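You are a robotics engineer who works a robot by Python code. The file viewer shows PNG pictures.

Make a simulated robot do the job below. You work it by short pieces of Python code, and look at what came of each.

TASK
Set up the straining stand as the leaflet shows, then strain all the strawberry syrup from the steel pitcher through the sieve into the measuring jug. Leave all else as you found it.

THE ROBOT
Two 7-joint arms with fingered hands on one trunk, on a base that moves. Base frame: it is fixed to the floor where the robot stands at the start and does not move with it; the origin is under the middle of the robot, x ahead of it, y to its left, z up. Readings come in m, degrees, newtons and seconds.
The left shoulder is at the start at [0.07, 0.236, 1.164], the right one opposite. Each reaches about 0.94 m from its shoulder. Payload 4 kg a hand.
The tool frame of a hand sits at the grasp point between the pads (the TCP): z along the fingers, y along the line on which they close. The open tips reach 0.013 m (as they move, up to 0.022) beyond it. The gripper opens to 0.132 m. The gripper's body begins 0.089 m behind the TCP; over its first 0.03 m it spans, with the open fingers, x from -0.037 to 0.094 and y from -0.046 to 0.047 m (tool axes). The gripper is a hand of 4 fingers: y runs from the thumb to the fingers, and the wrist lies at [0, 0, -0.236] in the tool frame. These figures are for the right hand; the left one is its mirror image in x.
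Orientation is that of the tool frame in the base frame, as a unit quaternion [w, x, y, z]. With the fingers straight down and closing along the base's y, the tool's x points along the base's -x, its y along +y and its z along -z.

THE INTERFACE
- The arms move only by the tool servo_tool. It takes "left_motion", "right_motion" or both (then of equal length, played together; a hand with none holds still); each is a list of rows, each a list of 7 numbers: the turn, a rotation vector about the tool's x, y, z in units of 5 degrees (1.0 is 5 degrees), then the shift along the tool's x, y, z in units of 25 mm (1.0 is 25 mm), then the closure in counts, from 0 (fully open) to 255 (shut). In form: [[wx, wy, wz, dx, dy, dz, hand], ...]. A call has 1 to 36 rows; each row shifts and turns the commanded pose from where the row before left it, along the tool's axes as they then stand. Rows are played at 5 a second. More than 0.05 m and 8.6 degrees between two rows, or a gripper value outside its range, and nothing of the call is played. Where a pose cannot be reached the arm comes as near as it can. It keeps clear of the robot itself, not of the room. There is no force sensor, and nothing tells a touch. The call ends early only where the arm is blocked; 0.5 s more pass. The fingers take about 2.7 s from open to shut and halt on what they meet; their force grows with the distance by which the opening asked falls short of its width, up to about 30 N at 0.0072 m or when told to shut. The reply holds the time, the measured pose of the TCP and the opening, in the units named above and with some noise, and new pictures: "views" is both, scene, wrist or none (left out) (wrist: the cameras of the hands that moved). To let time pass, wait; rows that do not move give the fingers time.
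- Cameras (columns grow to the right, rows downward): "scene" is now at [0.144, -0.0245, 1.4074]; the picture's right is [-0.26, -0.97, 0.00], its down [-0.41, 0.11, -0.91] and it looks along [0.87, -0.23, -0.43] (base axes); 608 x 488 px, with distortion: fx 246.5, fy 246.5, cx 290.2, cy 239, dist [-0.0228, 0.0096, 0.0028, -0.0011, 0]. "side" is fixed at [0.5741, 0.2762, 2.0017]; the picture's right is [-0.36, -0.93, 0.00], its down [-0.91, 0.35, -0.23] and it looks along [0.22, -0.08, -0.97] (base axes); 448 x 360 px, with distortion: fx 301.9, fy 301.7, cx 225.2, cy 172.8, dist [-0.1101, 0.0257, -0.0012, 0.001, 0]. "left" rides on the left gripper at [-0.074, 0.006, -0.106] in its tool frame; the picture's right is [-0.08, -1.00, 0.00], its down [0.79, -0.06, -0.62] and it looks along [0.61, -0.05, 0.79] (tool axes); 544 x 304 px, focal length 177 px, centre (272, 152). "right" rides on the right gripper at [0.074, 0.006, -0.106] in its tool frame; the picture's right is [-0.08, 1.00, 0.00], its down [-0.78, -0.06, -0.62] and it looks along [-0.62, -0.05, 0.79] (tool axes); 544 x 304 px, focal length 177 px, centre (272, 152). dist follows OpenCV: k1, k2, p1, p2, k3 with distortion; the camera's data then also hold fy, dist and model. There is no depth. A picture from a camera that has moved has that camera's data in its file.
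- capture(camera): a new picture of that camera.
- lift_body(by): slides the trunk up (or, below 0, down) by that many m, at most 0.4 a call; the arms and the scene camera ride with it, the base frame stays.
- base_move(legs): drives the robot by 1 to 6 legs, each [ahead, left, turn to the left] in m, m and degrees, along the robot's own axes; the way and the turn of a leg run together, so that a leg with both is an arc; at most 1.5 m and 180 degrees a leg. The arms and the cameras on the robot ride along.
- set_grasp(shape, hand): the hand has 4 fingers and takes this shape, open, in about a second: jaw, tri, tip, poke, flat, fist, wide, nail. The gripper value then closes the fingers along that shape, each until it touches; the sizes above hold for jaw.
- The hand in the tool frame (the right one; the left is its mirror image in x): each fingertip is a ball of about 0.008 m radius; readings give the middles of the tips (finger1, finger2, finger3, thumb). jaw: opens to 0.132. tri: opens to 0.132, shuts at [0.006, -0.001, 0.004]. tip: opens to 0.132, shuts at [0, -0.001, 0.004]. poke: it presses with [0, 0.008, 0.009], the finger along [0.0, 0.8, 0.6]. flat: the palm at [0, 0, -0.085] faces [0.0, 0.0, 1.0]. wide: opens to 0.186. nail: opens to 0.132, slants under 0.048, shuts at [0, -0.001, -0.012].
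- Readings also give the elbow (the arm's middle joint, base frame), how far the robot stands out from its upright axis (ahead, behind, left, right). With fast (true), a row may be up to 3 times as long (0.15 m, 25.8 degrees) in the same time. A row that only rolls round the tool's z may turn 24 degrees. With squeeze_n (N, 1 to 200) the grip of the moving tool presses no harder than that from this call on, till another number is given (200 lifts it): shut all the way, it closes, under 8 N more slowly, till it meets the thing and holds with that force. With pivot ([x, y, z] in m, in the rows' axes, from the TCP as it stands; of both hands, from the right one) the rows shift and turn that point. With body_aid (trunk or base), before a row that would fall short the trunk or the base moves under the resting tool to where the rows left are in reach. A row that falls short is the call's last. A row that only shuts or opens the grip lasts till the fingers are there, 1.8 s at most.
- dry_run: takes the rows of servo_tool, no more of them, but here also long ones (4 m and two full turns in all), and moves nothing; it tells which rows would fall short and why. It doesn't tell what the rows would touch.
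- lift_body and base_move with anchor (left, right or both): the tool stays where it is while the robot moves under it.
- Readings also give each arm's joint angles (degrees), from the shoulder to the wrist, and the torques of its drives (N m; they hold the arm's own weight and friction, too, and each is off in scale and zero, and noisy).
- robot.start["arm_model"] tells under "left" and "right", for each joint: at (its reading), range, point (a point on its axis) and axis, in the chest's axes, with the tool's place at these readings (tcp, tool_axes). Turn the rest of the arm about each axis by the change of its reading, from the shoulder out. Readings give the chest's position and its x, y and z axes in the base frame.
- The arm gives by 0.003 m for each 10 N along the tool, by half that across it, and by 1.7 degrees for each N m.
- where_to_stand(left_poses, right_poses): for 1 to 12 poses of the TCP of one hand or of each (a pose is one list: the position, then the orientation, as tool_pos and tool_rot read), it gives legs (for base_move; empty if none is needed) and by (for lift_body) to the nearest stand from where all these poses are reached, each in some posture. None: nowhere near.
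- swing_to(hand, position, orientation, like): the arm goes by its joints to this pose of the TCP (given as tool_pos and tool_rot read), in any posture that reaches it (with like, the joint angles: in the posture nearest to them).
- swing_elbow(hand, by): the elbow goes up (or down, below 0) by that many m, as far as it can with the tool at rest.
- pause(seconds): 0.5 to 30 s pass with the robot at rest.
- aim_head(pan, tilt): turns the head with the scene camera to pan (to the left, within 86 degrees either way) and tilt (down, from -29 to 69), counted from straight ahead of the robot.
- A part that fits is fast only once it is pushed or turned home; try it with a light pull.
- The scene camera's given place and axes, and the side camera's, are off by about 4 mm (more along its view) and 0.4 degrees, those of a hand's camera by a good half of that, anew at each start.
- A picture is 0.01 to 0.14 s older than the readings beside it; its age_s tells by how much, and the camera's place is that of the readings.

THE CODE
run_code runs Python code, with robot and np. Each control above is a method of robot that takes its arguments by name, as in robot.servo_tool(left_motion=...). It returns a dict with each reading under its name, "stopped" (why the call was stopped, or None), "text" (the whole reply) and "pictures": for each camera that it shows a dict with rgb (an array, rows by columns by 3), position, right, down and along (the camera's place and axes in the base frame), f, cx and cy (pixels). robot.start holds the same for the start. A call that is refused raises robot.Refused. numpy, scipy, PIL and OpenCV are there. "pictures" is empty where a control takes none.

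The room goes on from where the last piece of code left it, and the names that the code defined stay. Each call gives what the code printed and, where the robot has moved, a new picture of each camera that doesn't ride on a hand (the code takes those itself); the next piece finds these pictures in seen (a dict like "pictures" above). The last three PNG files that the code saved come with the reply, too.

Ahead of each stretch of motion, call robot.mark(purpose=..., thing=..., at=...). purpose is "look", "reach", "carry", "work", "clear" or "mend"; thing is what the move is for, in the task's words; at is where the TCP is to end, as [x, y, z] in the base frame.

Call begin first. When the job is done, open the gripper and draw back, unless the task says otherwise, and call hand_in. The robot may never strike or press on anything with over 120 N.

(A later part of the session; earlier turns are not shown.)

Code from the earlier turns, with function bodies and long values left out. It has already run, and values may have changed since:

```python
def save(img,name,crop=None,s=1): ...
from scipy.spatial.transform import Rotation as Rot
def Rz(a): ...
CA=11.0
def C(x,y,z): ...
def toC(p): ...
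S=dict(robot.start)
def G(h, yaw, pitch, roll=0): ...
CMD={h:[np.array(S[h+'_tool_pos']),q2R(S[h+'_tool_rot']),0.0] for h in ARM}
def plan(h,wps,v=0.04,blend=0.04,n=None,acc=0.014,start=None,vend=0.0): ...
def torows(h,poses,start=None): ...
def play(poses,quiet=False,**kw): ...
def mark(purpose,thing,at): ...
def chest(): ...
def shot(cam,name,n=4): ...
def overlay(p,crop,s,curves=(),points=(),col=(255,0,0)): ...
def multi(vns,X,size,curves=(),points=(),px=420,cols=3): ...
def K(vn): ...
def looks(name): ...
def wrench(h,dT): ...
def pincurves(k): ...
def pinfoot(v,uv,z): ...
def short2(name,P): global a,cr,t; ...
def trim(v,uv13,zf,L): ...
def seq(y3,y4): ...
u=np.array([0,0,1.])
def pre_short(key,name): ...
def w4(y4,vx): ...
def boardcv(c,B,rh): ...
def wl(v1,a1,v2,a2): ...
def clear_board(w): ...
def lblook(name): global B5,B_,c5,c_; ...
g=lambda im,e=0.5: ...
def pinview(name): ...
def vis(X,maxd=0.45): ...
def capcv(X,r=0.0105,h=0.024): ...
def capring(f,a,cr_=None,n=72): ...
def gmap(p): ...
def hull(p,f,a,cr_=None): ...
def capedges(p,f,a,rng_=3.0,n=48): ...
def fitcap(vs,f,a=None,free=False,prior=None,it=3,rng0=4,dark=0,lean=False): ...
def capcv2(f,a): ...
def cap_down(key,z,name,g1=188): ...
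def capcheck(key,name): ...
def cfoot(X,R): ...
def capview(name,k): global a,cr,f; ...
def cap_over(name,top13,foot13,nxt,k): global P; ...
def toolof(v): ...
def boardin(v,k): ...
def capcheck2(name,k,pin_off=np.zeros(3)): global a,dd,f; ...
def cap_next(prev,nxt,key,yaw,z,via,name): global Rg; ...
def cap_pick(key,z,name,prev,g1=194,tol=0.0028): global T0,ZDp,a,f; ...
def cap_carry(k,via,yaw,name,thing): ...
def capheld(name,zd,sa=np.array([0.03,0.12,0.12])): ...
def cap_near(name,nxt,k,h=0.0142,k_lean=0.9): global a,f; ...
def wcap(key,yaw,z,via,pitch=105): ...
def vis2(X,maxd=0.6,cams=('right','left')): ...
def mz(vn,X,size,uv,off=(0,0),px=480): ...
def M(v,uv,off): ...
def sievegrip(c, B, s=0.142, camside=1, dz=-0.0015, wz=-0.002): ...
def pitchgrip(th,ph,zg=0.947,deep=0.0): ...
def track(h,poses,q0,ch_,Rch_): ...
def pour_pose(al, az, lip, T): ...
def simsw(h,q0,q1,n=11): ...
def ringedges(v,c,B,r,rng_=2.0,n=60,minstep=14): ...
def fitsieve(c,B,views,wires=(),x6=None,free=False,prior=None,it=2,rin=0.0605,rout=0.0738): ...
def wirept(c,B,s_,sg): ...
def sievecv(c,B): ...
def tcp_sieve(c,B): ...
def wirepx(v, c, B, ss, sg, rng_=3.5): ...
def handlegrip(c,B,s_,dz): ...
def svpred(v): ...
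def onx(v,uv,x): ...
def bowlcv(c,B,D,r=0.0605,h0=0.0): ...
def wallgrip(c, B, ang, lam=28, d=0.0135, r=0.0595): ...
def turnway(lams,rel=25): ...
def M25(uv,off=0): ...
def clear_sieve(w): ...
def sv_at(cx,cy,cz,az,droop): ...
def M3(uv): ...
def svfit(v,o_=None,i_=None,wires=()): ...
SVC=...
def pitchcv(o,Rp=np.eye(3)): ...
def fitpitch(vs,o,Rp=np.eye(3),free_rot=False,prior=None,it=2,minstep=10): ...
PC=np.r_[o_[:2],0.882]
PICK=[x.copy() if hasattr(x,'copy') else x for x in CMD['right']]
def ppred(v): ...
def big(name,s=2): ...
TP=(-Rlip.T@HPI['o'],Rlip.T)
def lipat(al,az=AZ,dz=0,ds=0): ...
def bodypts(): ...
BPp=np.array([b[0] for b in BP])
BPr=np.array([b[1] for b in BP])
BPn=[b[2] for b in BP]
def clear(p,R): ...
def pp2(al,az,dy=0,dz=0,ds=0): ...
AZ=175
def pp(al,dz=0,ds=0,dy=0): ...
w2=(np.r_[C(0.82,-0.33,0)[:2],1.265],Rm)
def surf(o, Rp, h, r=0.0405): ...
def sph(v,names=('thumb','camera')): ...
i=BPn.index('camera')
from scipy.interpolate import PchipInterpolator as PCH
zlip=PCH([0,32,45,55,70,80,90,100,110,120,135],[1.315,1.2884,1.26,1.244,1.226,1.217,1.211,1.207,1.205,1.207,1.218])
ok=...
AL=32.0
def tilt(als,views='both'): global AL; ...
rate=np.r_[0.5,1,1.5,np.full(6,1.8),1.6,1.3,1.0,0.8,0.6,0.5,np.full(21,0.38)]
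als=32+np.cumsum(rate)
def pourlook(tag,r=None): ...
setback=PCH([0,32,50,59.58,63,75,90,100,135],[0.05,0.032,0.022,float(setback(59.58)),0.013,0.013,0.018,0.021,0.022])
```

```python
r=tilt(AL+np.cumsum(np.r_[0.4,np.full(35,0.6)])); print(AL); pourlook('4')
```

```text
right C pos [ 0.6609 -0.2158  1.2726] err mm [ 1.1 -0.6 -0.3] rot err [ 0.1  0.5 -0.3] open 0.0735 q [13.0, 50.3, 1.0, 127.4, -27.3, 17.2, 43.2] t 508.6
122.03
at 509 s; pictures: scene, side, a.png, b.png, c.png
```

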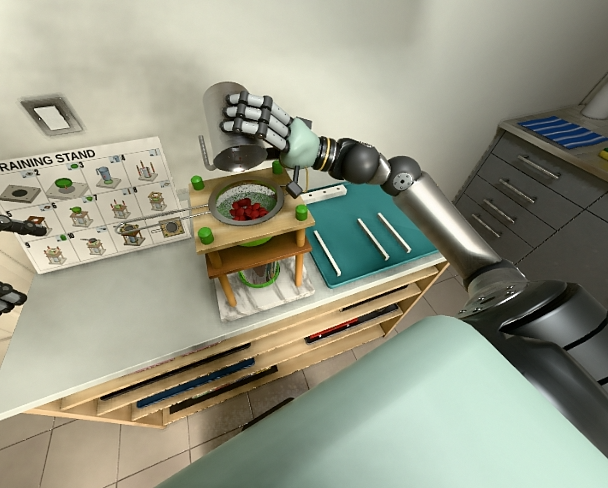

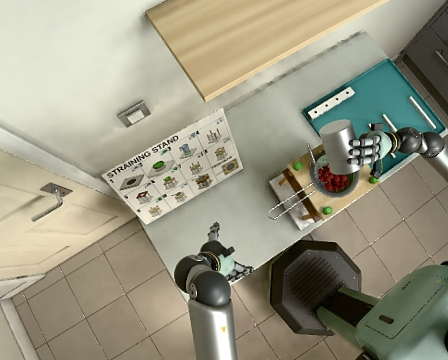

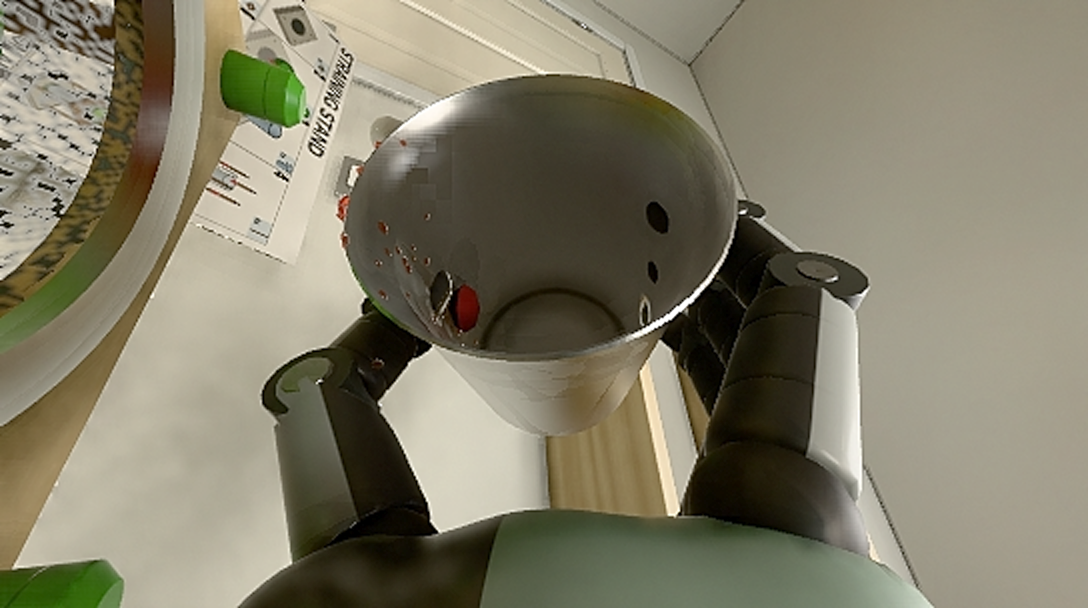

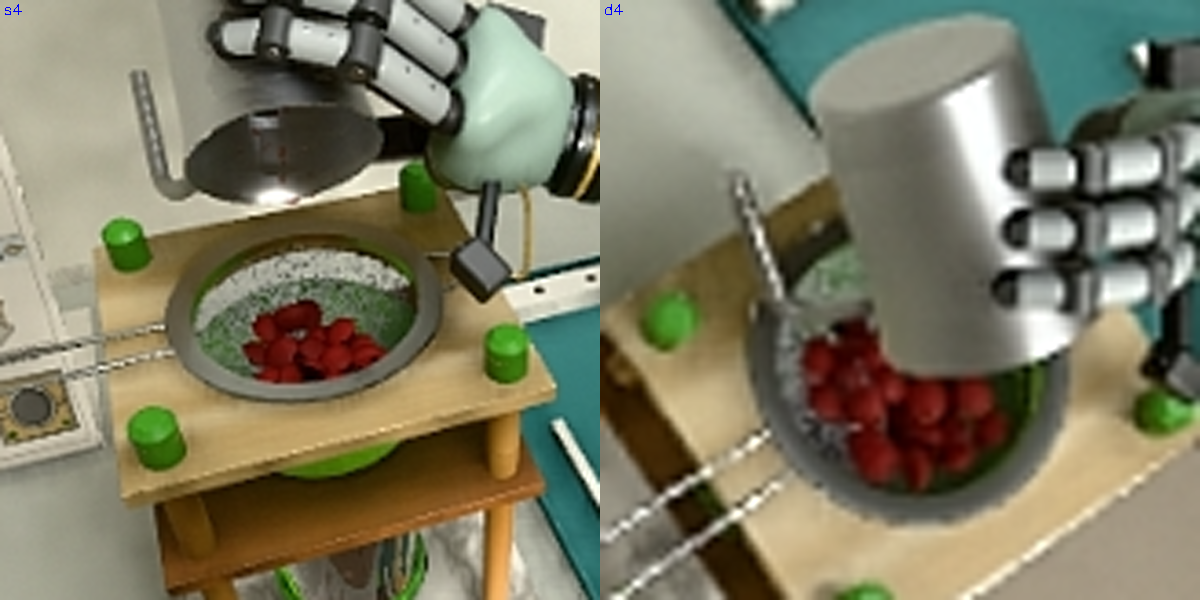

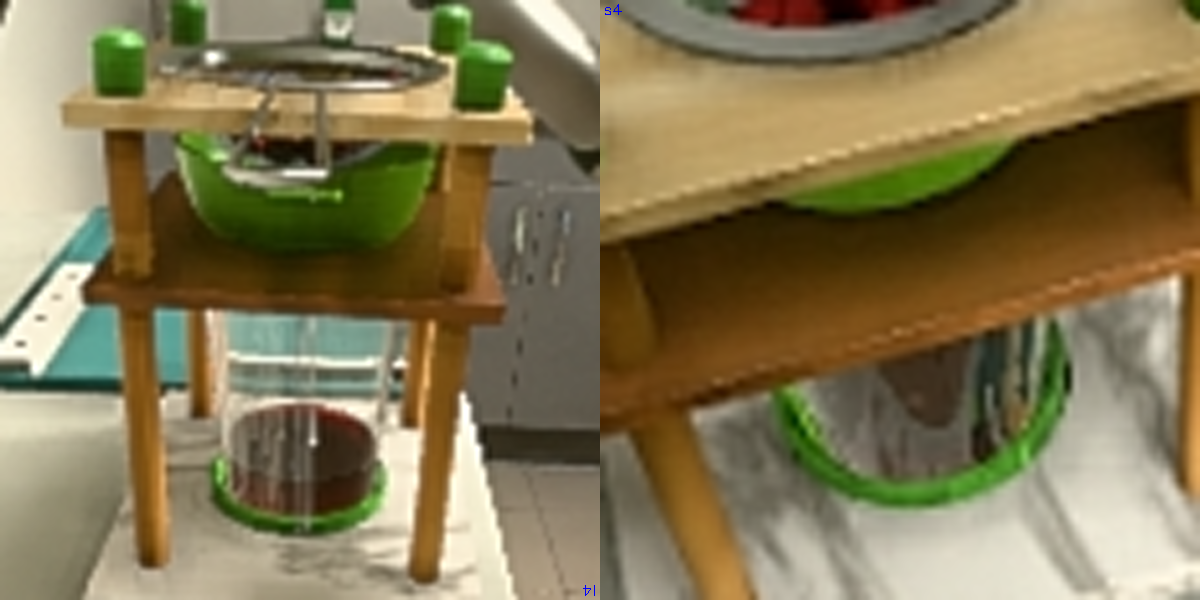

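```python
shot('right','p5',4); p=K('p5'); save(overlay(dict(p,rgb=g(p['rgb'],0.6)),(160,30,380,190),5),'a.png')
o,Rp=ppred('p5'); print(np.degrees(np.arccos(Rp[2,2])))
def ppr(al,roll,dz=0,ds=0):
    T=(Rz(roll)@TP[0],Rz(roll)@TP[1]); return pour_pose(al,AZ,lipat(al,AZ,dz,ds),T)
for al,roll,dz in[(122,0,0),(126,10,0),(130,20,-0.004),(134,25,-0.008),(126,-10,0),(130,-20,0),(135,0,0)]:
    P_=ppr(al,roll,dz); tr=track('right',[P_],S['right_joint angles'],*chest())
    print(al,roll,toC(P_[0]),toC(P_[0]-0.236*P_[1][:,2]),{k:v for k,v in clear(*P_).items() if k in('board','cap')},tr[0] and tr[0][1])
```

```text
121.56192980454333
122 0 [ 0.6598 -0.2152  1.2729] [ 0.5825 -0.4297  1.212 ] {'board': (30, 'palm'), 'cap': (17, 'camera')} [ 13  50   1 127 -28  18  43]
126 10 [ 0.6555 -0.215   1.2762] [ 0.5599 -0.4281  1.2426] {'board': (38, 'handle'), 'cap': (23, 'camera')} [ 15  55   3 132 -31  10  42]
130 20 [ 0.651  -0.2148  1.276 ] [ 0.5341 -0.4196  1.2663] {'board': (34, 'handle'), 'cap': (25, 'camera')} [ 17  60   3 137 -33   1  42]
134 25 [ 0.6464 -0.2145  1.2764] [ 0.5182 -0.4126  1.2731] {'board': (34, 'handle'), 'cap': (24, 'camera')} [ 17  63   3 140 -33  -4  40]
126 -10 [ 0.6552 -0.2146  1.2766] [ 0.6051 -0.4245  1.1811] {'board': (13, 'palm'), 'cap': (11, 'camera')} [ 13  45  -2 122 -25  28  37]
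130 -20 [ 0.6504 -0.2141  1.2808] [ 0.6313 -0.4133  1.1556] {'board': (-4, 'palm'), 'cap': (4, 'palm')} [ 16  40  -5 116 -23  40  33]
135 0 [ 0.6449 -0.2139  1.2859] [ 0.5827 -0.4297  1.2135] {'board': (26, 'camera'), 'cap': (12, 'camera')} [ 13  50   1 127 -26  22  31]
at 510 s; pictures: a.png
```

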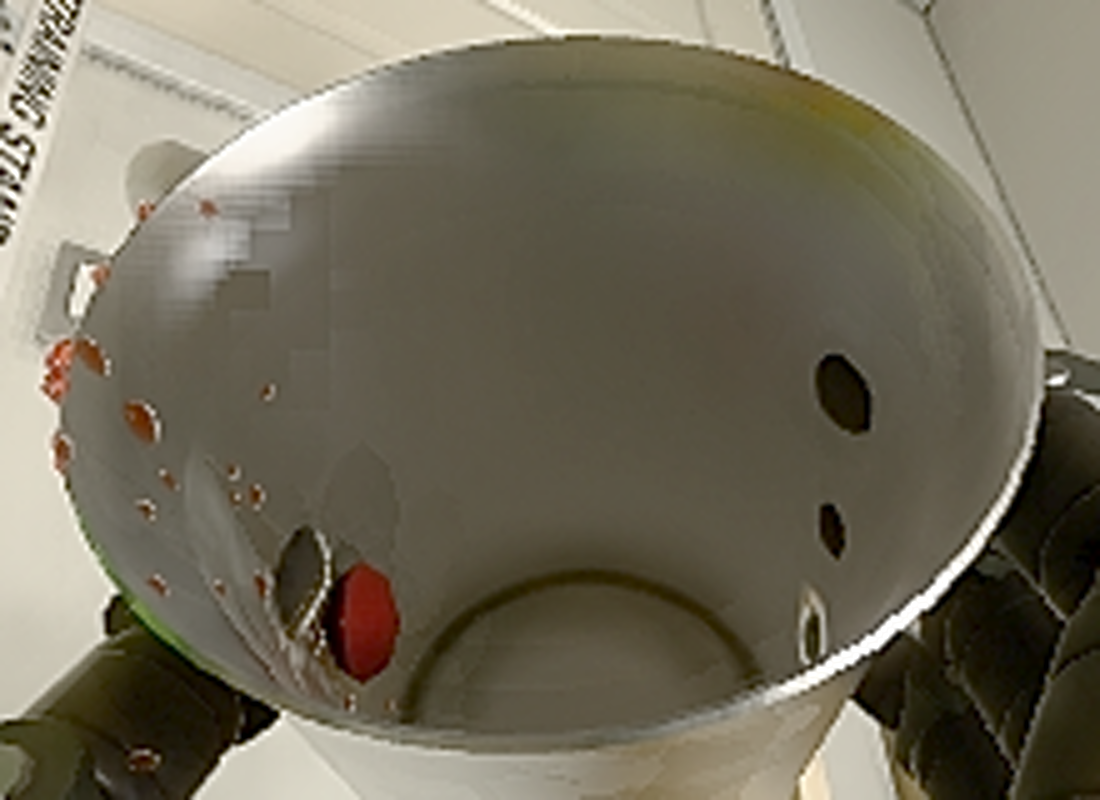

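```python
ts=(1-np.cos(np.linspace(0,np.pi,16)[1:]))/2
ps=[(*ppr(AL+(133-AL)*t,20*t,-0.007*t),255) for t in ts]; ps+=[ps[-1]]*4
r=robot.dry_run(right_motion=torows('right',ps)); print(r['text'][:100])
if r['text'].startswith('every row'):
    mark('work','strawberry syrup',ps[-1][0]); play({'right':ps}); AL=133; pourlook('6')
```

```text
every row is in reach
right fingertips at the last pose, as now bent (base frame): [[0.634, -0.068, 
right C pos [ 0.6483 -0.2154  1.2757] err mm [ 0.8 -0.9 -0.6] rot err [0.1 0.2 0.1] open 0.0735 q [14.4, 59.6, 3.9, 137.3, -31.1, 0.9, 38.5] t 513.4
at 514 s; pictures: scene, side, a.png, b.png, c.png
```

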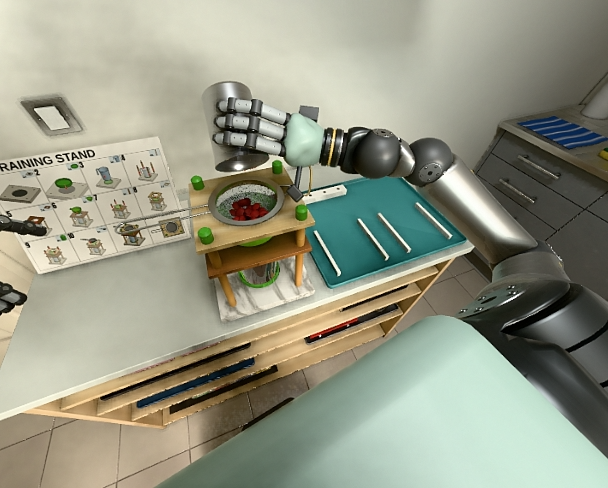

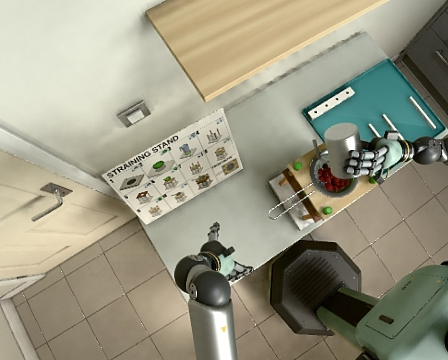

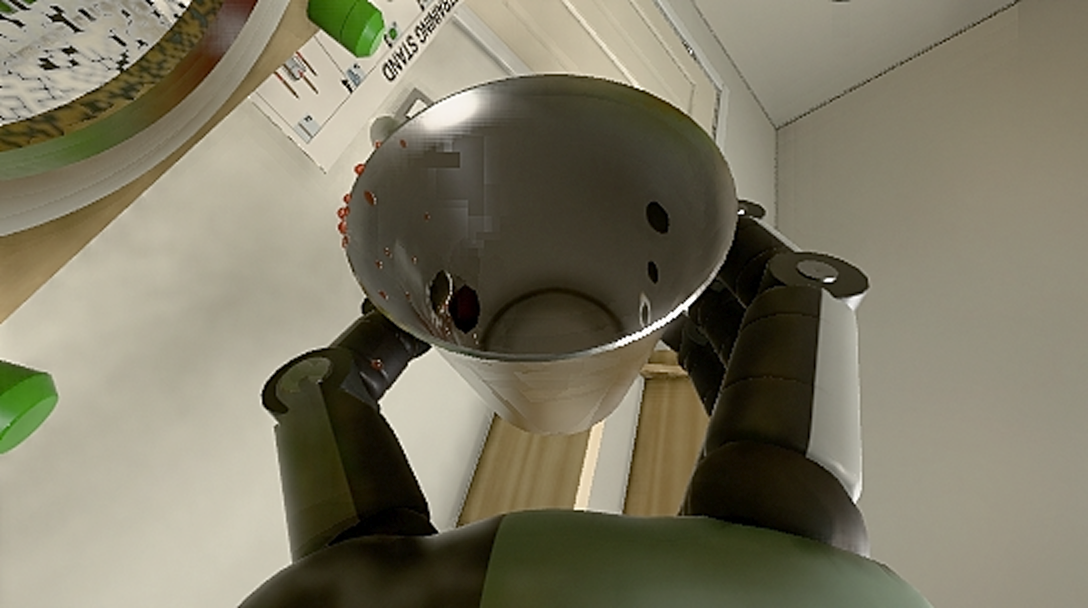

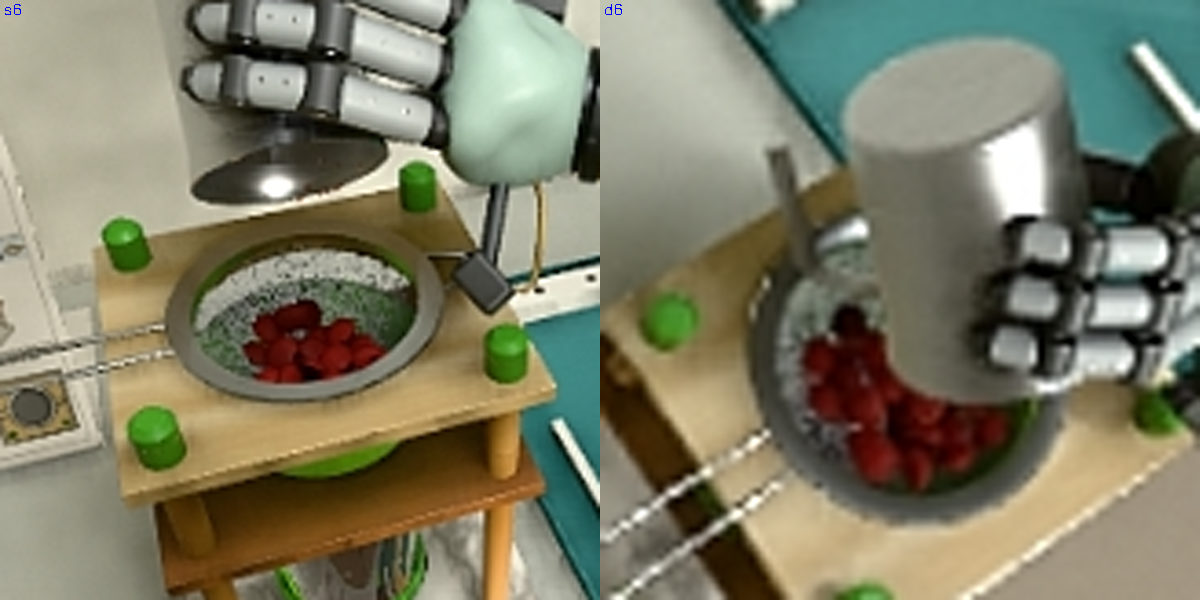

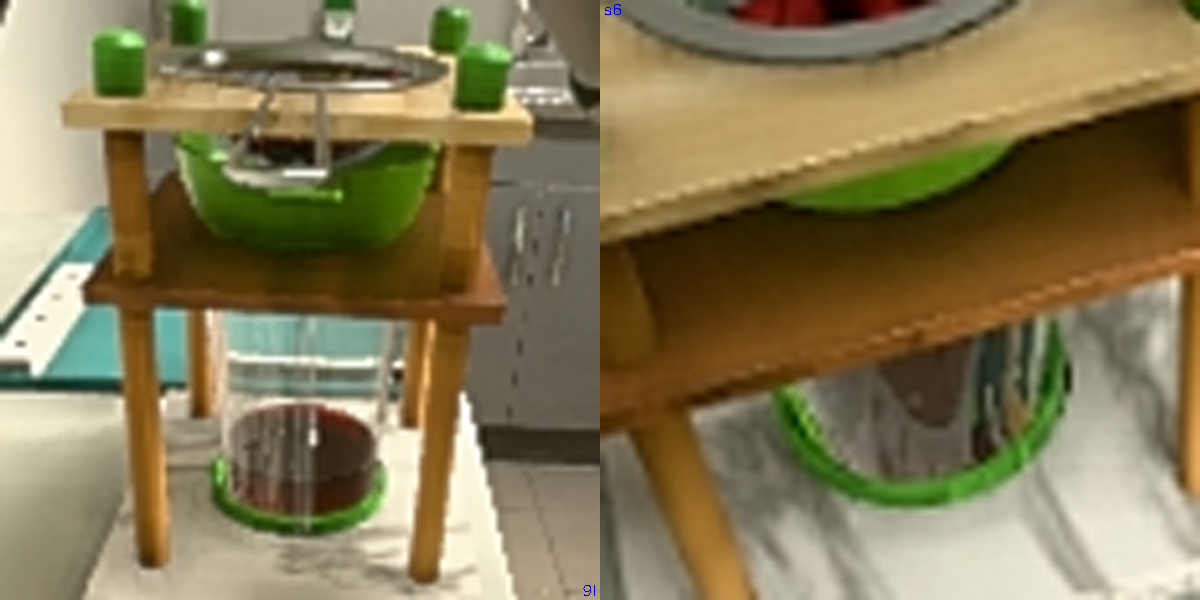

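```python
def ppx(al,roll,z,sb):
    T=(Rz(roll)@TP[0],Rz(roll)@TP[1]); l=SVC-Rz(CA+AZ)@[sb,0,0]; l[2]=z; return pour_pose(al,AZ,l,T)
print(zlip(133)-0.007)
for al,roll,z,sb in[(133,20,1.209,0.022),(140,20,1.215,0.023),(145,20,1.22,0.024),(150,20,1.225,0.025),(155,20,1.23,0.025),(160,20,1.235,0.025),(165,20,1.238,0.025),(150,12,1.225,0.025),(160,8,1.235,0.025)]:
    P_=ppx(al,roll,z,sb); tr=track('right',[P_],S['right_joint angles'],*chest())
    print(al,roll,toC(P_[0]),'cam',toC(P_[0]+P_[1]@BPp[BPn.index('camera')]),{k:v for k,v in clear(*P_).items() if k in('board','cap')},tr[0] and tr[0][1])
shot('right','p7',4); p=K('p7'); save(np.hstack([overlay(dict(p,rgb=g(p['rgb'],0.5)),(195,115,265,180),9),overlay(dict(K('p5'),rgb=g(K('p5')['rgb'],0.5)),(195,115,265,180),9)]),'a.png')
```

```text
1.2089531101597013
133 20 [ 0.6475 -0.2145  1.2764] cam [ 0.5459 -0.2771  1.2196] {'board': (35, 'handle'), 'cap': (21, 'camera')} [ 15  59   4 137 -32   1  38]
140 20 [ 0.6403 -0.2139  1.2828] cam [ 0.5462 -0.2772  1.2148] {'board': (33, 'camera'), 'cap': (16, 'camera')} [ 12  58   6 138 -30   2  30]
145 20 [ 0.6354 -0.2134  1.2875] cam [ 0.5476 -0.2773  1.212 ] {'board': (30, 'camera'), 'cap': (13, 'camera')} [ 11  57   6 138 -28   2  25]
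150 20 [ 0.6305 -0.213   1.2917] cam [ 0.5496 -0.2775  1.2094] {'board': (27, 'camera'), 'cap': (11, 'camera')} [  9  56   7 139 -27   3  19]
155 20 [ 0.6248 -0.2125  1.2953] cam [ 0.5513 -0.2776  1.2068] {'board': (25, 'camera'), 'cap': (9, 'camera')} [  8  55   7 139 -25   5  14]
160 20 [ 0.6192 -0.212   1.2985] cam [ 0.5536 -0.2778  1.2044] {'board': (22, 'camera'), 'cap': (7, 'camera')} [  7  54   7 139 -24   6   8]
165 20 [ 0.6138 -0.2115  1.2992] cam [ 0.5566 -0.2781  1.2003] {'board': (18, 'camera'), 'cap': (5, 'camera')} [  6  53   8 139 -23   8   2]
150 12 [ 0.6304 -0.2128  1.2917] cam [ 0.558  -0.2806  1.2044] {'board': (22, 'camera'), 'cap': (8, 'camera')} [ 10  53   5 134 -26  14  18]
160 8 [ 0.619  -0.2117  1.2986] cam [ 0.5675 -0.2822  1.1993] {'board': (17, 'camera'), 'cap': (8, 'camera')} [ 11  52   3 131 -24  22   8]
at 514 s; pictures: a.png
```

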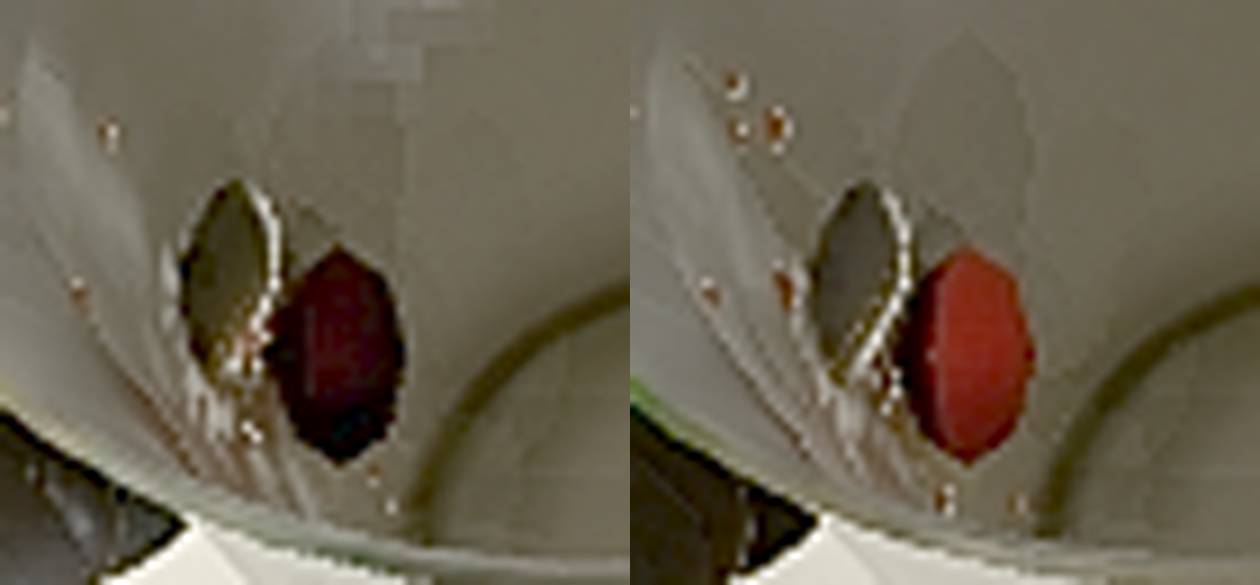

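```python
ts=(1-np.cos(np.linspace(0,np.pi,21)[1:]))/2
sbf=PCH([0,0.35,1],[0.022,0.032,0.032])
ps=[(*ppx(133+22*t,20,1.209+0.023*t,float(sbf(t))),255) for t in ts]; ps+=[ps[-1]]*2
print([ (clear(p,R)['board'][0],clear(p,R)['cap'][0]) for p,R,_ in ps[::3]])
r=robot.dry_run(right_motion=torows('right',ps)); print(r['text'][:30])
if r['text'].startswith('every row'):
    mark('work','strawberry syrup',ps[-1][0]); play({'right':ps}); AL=155; pourlook('8')
```

```text
[(36, 21), (37, 20), (35, 19), (32, 17), (30, 15), (28, 13), (27, 13), (27, 13)]
every row is in reach
right fi
right C pos [ 0.6332 -0.2124  1.2965] err mm [ 1.4  0.7 -0.8] rot err [ 0.1  0.4 -0.4] open 0.0735 q [9.7, 55.6, 5.5, 138.2, -24.3, 4.3, 14.2] t 518.3
at 518 s; pictures: scene, side, a.png, b.png, c.png
```

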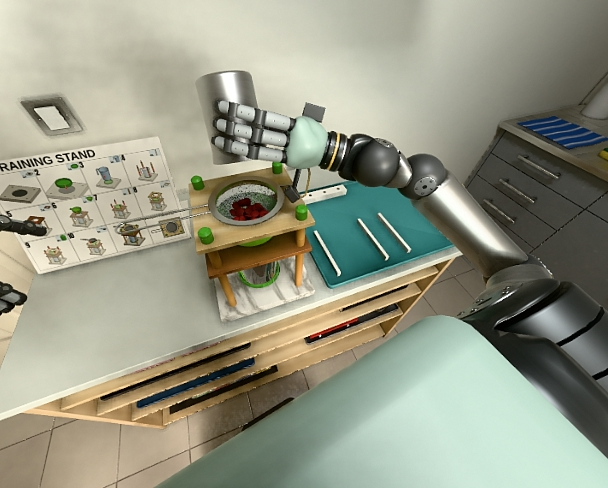

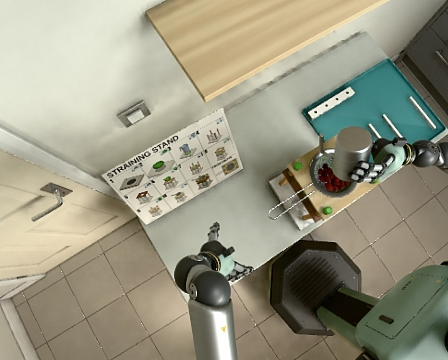

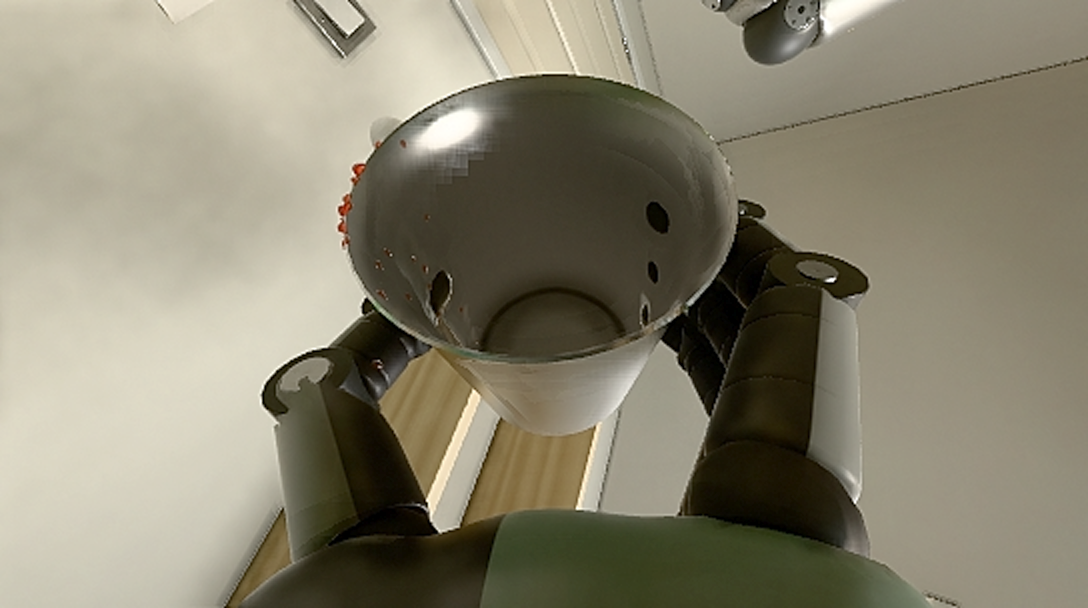

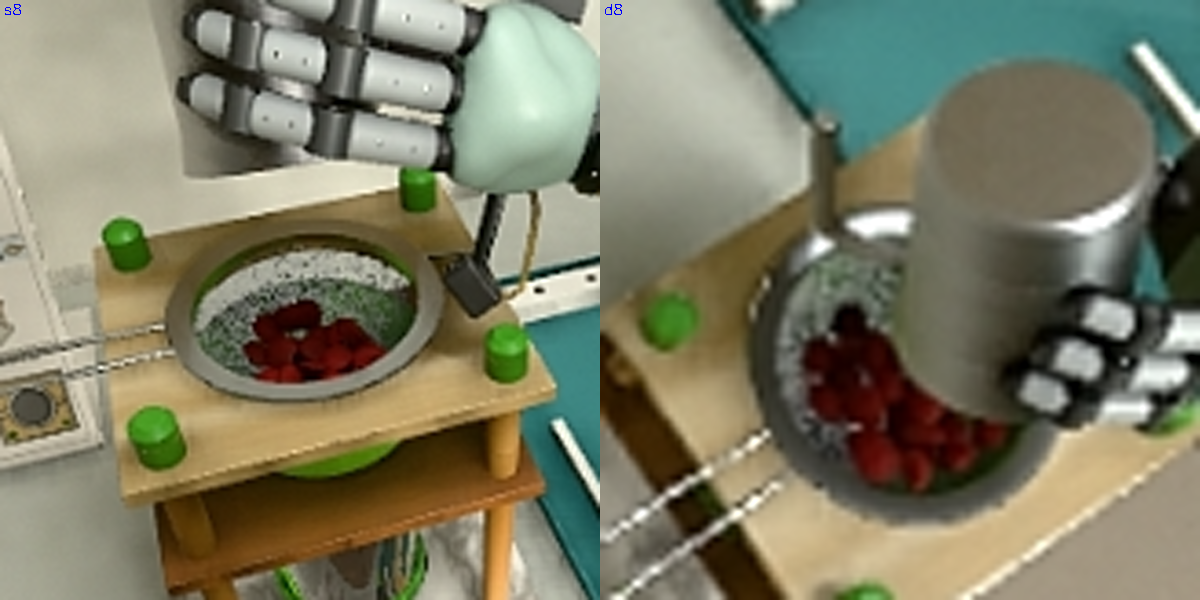

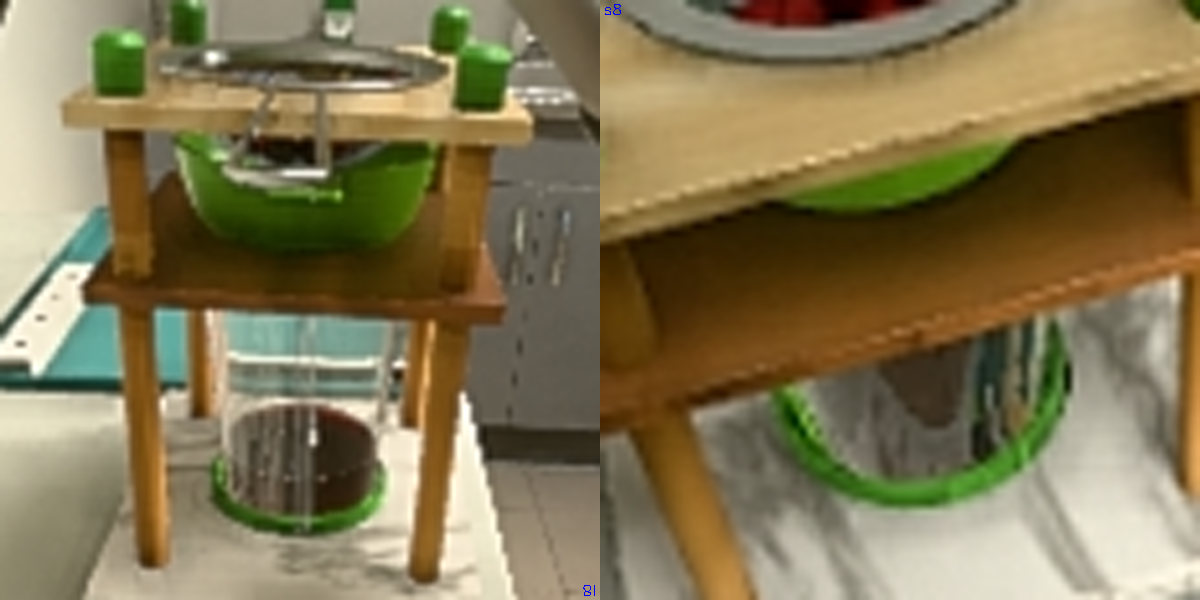

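```python
looks('p9')
def inhand(v,others=()):
    o,Rp=ppred(v); pt,Rt=toolof(v)
    def prior(o_,R_):
        d=Rt.T@((o_+R_[:,2]*0.062)-(o+Rp[:,2]*0.062)); return np.array([d[0]/0.004,d[1]/0.001,d[2]/0.003])
    o2,R2=fitpitch([v]+list(others),o,Rp,free_rot=True,prior=prior,it=3)
    H=dict(o=Rt.T@(o2-pt),R=Rt.T@R2); print(v,np.round(H['o']*1000,1),np.round(H['R'][:,2],4),'pitch',round(np.degrees(np.arctan2(-H['R'][2,2],H['R'][0,2])),2),'grip-height centre',np.round((H['o']+0.062*H['R'][:,2])*1000,1)); return H,o2,R2
for v in('pc0','pr0','p5','p9'): H,o2,R2=inhand(v)
p=K('p9'); save(overlay(dict(p,rgb=g(p['rgb'],0.7)),(160,25,390,230),4.5,pitchcv(o2,R2)),'a.png')
p=K('pc0'); H0,o0,R0=inhand('pc0'); save(overlay(dict(p,rgb=g(p['rgb'],0.7)),(160,25,390,230),4.5,pitchcv(o0,R0)),'b.png')
```

```text
{'pc0': (46, 0.17)} [ 0.9822 -0.4483  0.9234] [-0.0009 -0.0162  0.9999]
pc0 [-58.6   0.3  19.9] [ 0.9357  0.0101 -0.3527] pitch 20.66 grip-height centre [-0.6  0.9 -2. ]
{'pr0': (41, 0.35)} [ 0.7498 -0.2247  1.2165] [-0.5552  0.0443  0.8305]
pr0 [-58.9   2.4  19.1] [ 0.9363 -0.0227 -0.3505] pitch 20.52 grip-height centre [-0.8  0.9 -2.7]
{'p5': (48, 0.5)} [ 0.7124 -0.2217  1.3047] [-0.8581  0.0695 -0.5088]
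p5 [-58.4  -1.   19.9] [ 0.9336  0.0301 -0.357 ] pitch 20.93 grip-height centre [-0.5  0.9 -2.3]
{'p9': (51, 0.19)} [ 0.656  -0.2145  1.3546] [-0.4266  0.0046 -0.9044]
p9 [-58.2   0.5  21.1] [ 0.9253 -0.0005 -0.3792] pitch 22.28 grip-height centre [-0.8  0.5 -2.4]
{'pc0': (46, 0.17)} [ 0.9822 -0.4483  0.9234] [-0.0009 -0.0162  0.9999]
pc0 [-58.6   0.3  19.9] [ 0.9357  0.0101 -0.3527] pitch 20.66 grip-height centre [-0.6  0.9 -2. ]
at 518 s; pictures: a.png, b.png
```

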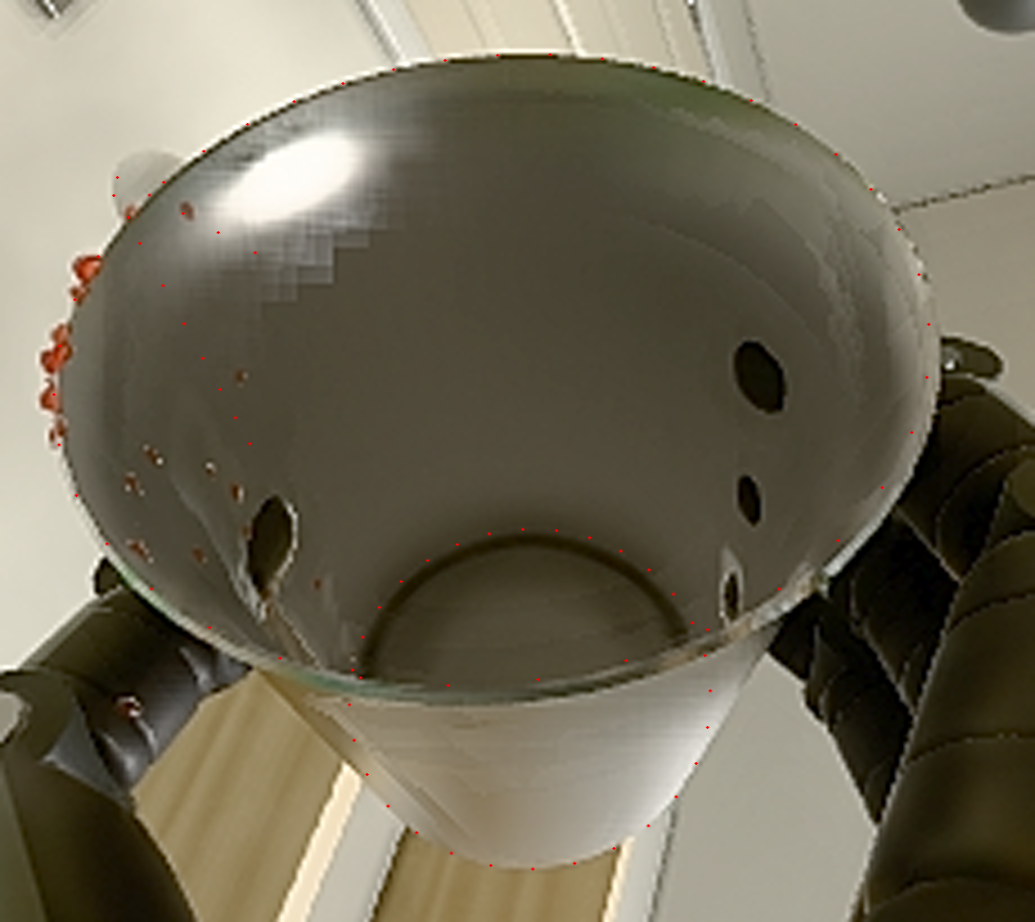

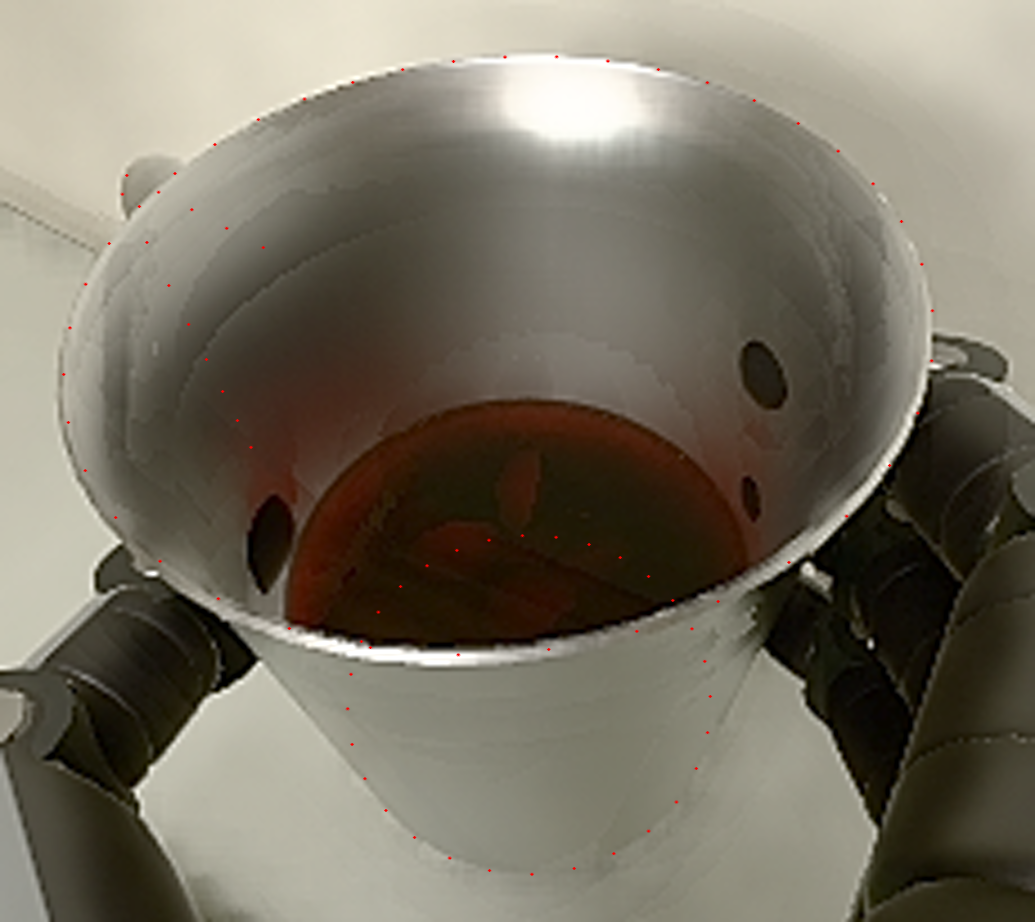

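```python
H9,_,_=inhand('p9')
Rpl=G('right',38,21.9)
zz=Rpl@H9['R'][:,2]; ax=np.cross(zz,u); Rpl=Rot.from_rotvec(ax*0.6).as_matrix()@Rpl
PLACE=(np.r_[PC[:2],0.8822]-Rpl@H9['o'],Rpl); print(toC(PLACE[0]),toC(PICK[0]),toC(Rpl@H9['R'][:,2]))
back=[ppx(135,15,1.226,0.028),ppx(110,8,1.225,0.022),ppx(85,2,1.235,0.02),ppx(60,0,1.262,0.022),ppx(35,0,1.30,0.035),w2,(PLACE[0]+C(-0.045,-0.003,0.135),G('right',42,21.5)),(PLACE[0]+C(-0.004,0,0.04),Rpl),(PLACE[0]+u*0.006,Rpl)]
ps=plan('right',back,0.034,0.05,acc=0.007)
ps+=[(PLACE[0]+u*dz,Rpl,255) for dz in(0.004,0.002,0.0)]
cl=[clear(p,R) for p,R,_ in ps]; print(len(ps),[ (c['board'][0],c['cap'][0]) for c in cl[::2]],min(c['wall'][0] for c in cl))
psd=plan('right',back+[PLACE],0.05,0.05,n=36); r=robot.dry_run(right_motion=torows('right',psd)); print(r['text'][:200])
tr=track('right',[(p,R) for p,R,_ in ps],S['right_joint angles'],*chest()); print([None if t is None else t[1].tolist() for t in tr[::5]])
```

```text
{'p9': (51, 0.19)} [ 0.656  -0.2145  1.3546] [-0.4266  0.0046 -0.9044]
p9 [-58.2   0.5  21.1] [ 0.9253 -0.0005 -0.3792] pitch 22.28 grip-height centre [-0.8  0.5 -2.4]
[ 0.9924 -0.44    0.944 ] [ 0.9901 -0.4425  0.9453] [-0.0022 -0.0015  1.    ]
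47 [(28, 13), (32, 17), (42, 26), (52, 38), (48, 42), (47, 37), (42, 35), (41, 37), (44, 38), (45, 36), (49, 39), (48, 47), (52, 55), (65, 67), (82, 86), (90, 98), (111, 130), (152, 172), (186, 205), (204, 223), (214, 232), (216, 234), (216, 235), (216, 235)] 20
every row is in reach
right fingertips at the last pose, as now bent (base frame): [[1.099, -0.262, 0.961], [1.095, -0.27, 0.94], [1.089, -0.276, 0.918], [1.024, -0.21, 0.941]]
[[10, 55, 6, 138, -26, 5, 15], [17, 53, 5, 133, -35, 6, 37], [23, 55, 0, 128, -37, 8, 65], [31, 57, -6, 124, -41, 8, 95], [47, 60, -17, 118, -50, 12, 126], [58, 61, -24, 103, -59, 17, 146], [58, 58, -25, 85, -63, 14, 148], [50, 47, -15, 62, -61, 4, 131], [53, 35, -10, 36, -57, 1, 108], [56, 35, -18, 29, -53, 8, 107]]
at 518 s; pictures: scene, side
```

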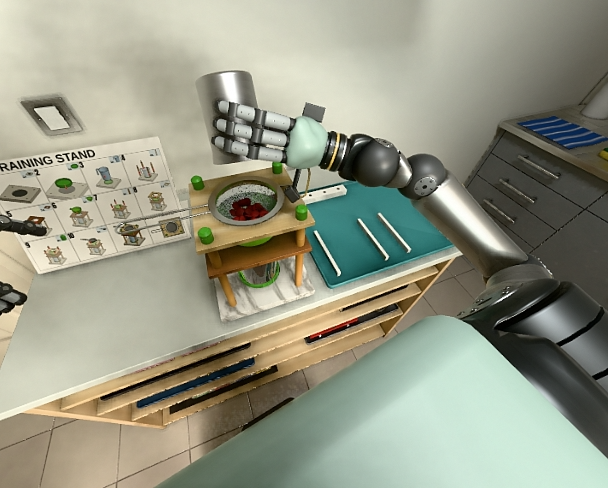

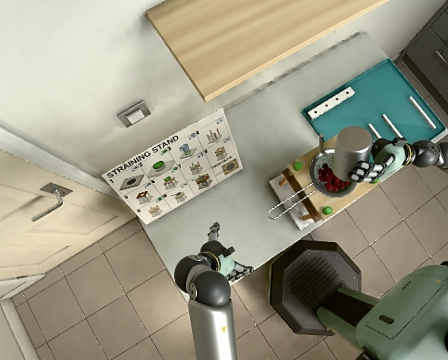

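```python
PLACE=(PLACE[0]+C(-0.003,-0.001,0),Rpl)
back=back[:6]+[(PLACE[0]+C(-0.045,-0.003,0.135),G('right',42,21.5)),(PLACE[0]+C(-0.004,0,0.045),Rpl),(PLACE[0]+u*0.012,Rpl)]
ps=plan('right',back,0.04,0.05,n=36,acc=0.009); rows=np.array(torows('right',ps))
print(np.linalg.norm(rows[:,:3],axis=1).max()*5,np.linalg.norm(rows[:,3:6],axis=1).max()*25, min(min(clear(p,R)['board'][0],clear(p,R)['cap'][0]) for p,R,_ in ps[1:]))
mark('carry','steel pitcher',PLACE[0]); play({'right':ps})
looks('pb0'); Hb,ob,Rb=inhand('pb0')
save(overlay(K('pb0'),(0,0,544,304),2,pitchcv(ob,Rb)),'a.png'); TB=np.array(S['right_joint torques']) if 'right_joint torques' in S else None; print([k for k in S if 'right' in k])
```

```text
7.2240484200776365 41.607531983770336 15
right C pos [ 0.9879 -0.4424  0.9519] err mm [-1.5 -1.4 -4.1] rot err [ 0.4  0.2 -0.2] open 0.0732 q [52.5, 39.8, -27.7, 39.8, -47.2, 12.8, 120.4] t 526.4
{'pb0': (40, 0.23)} [ 0.9868 -0.4418  0.8896] [ 0.0137 -0.0244  0.9996]
pb0 [-58.4  -0.1  22. ] [ 0.9248  0.0201 -0.38  ] pitch 22.34 grip-height centre [-1.   1.2 -1.6]
['right_tool_pos', 'right_tool_rot', 'right_opening', 'right_shape', 'right_fingertips', 'right_joint angles', 'right_joint torques', 'right_elbow', "right joints allow a turn about the tool's z of", 'right hand out of reach, approached as far as the arm can']
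at 526 s; pictures: scene, side, a.png
```

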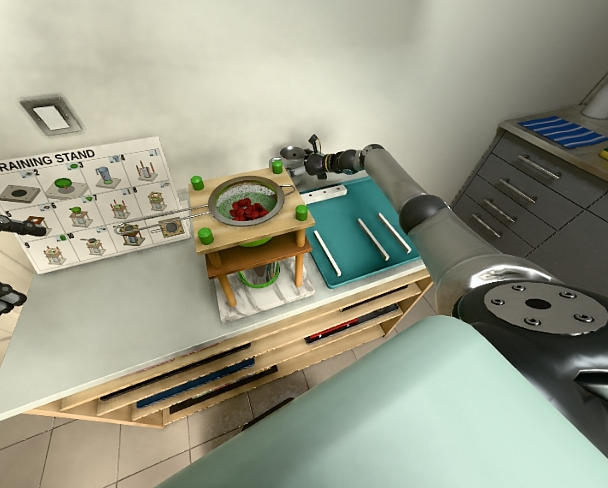

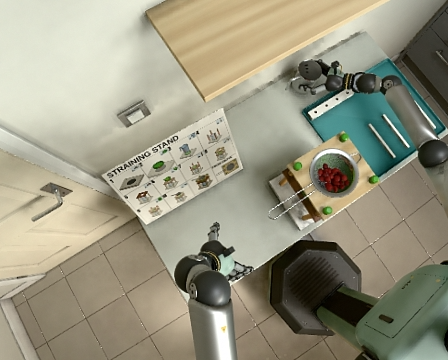

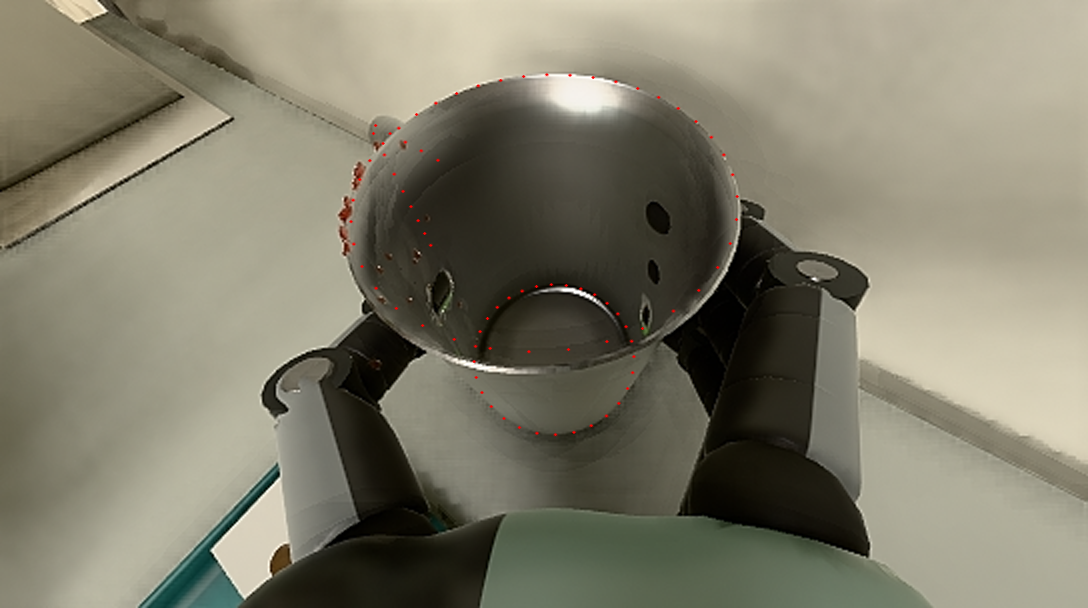

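```python
print(S.get('text','')[:600])
p0=CMD['right'][0]
ps=[(p0-u*dz,Rpl,255) for dz in(0.002,0.0045,0.007,0.009,0.010)]
mark('carry','steel pitcher',ps[-1][0]); r=play({'right':ps}); print(r['text'][:300])
print(wrench('right',np.array(S['right_joint torques'])-TB))
looks('pb1'); Hb,ob,Rb=inhand('pb1')
save(overlay(K('pb1'),(0,0,544,304),2,pitchcv(ob,Rb)),'a.png')
```

```text
time: 526.4
left_tool_pos: [0.5573, 0.2723, 1.1504]
left_tool_rot: [0.123, 0.747, -0.637, 0.144]
left_opening: 0.1317
left_shape: jaw
left_fingertips: [[-0.0231, 0.0742, 0.006], [0.0004, 0.0744, 0.0058], [0.0231, 0.0737, 0.0065], [-0.0006, -0.0751, 0.0052]]
left_joint angles: [138.9, 46.9, -129.8, 98.3, -67.9, 48.2, -47.5]
left_joint torques: [16.43, -10.13, 9.23, -5.44, 0.5, 0.44, -0.02]
left_elbow: [0.2287, 0.402, 1.4417]
right_tool_pos: [1.0542, -0.2458, 0.9519]
right_tool_rot: [-0.234, 0.756, 0.341, 0.508]
right_opening: 0.0732
right_shape: jaw
right_fingertips: [[0.0234, 0.0444, 0.005], [
right C pos [ 0.9885 -0.4417  0.9448] err mm [-1.  -0.7 -1.2] rot err [ 0.2  0.  -0.3] open 0.0732 q [52.4, 39.4, -28.1, 38.7, -46.8, 13.5, 119.7] t 527.8
time: 527.8
left_tool_pos: [0.5571, 0.2723, 1.1505]
left_tool_rot: [0.123, 0.747, -0.637, 0.144]
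left_opening: 0.1317
left_shape: jaw
left_fingertips: [[-0.0231, 0.0742, 0.006], [0.0004, 0.0744, 0.0058], [0.0231, 0.0737, 0.0065], [-0.0006, -0.0751, 0.0052]]
left_joint angles: [138.8, 46.9, -129.8, 9
[ 0.6385 -0.5388  1.8145]
{'pb1': (39, 0.23)} [ 0.9868 -0.4431  0.883 ] [-0.0033 -0.0056  1.    ]
pb1 [-58.3   0.9  22.2] [ 0.9235 -0.0016 -0.3836] pitch 22.55 grip-height centre [-1.   0.8 -1.6]
at 528 s; pictures: scene, side, a.png
```

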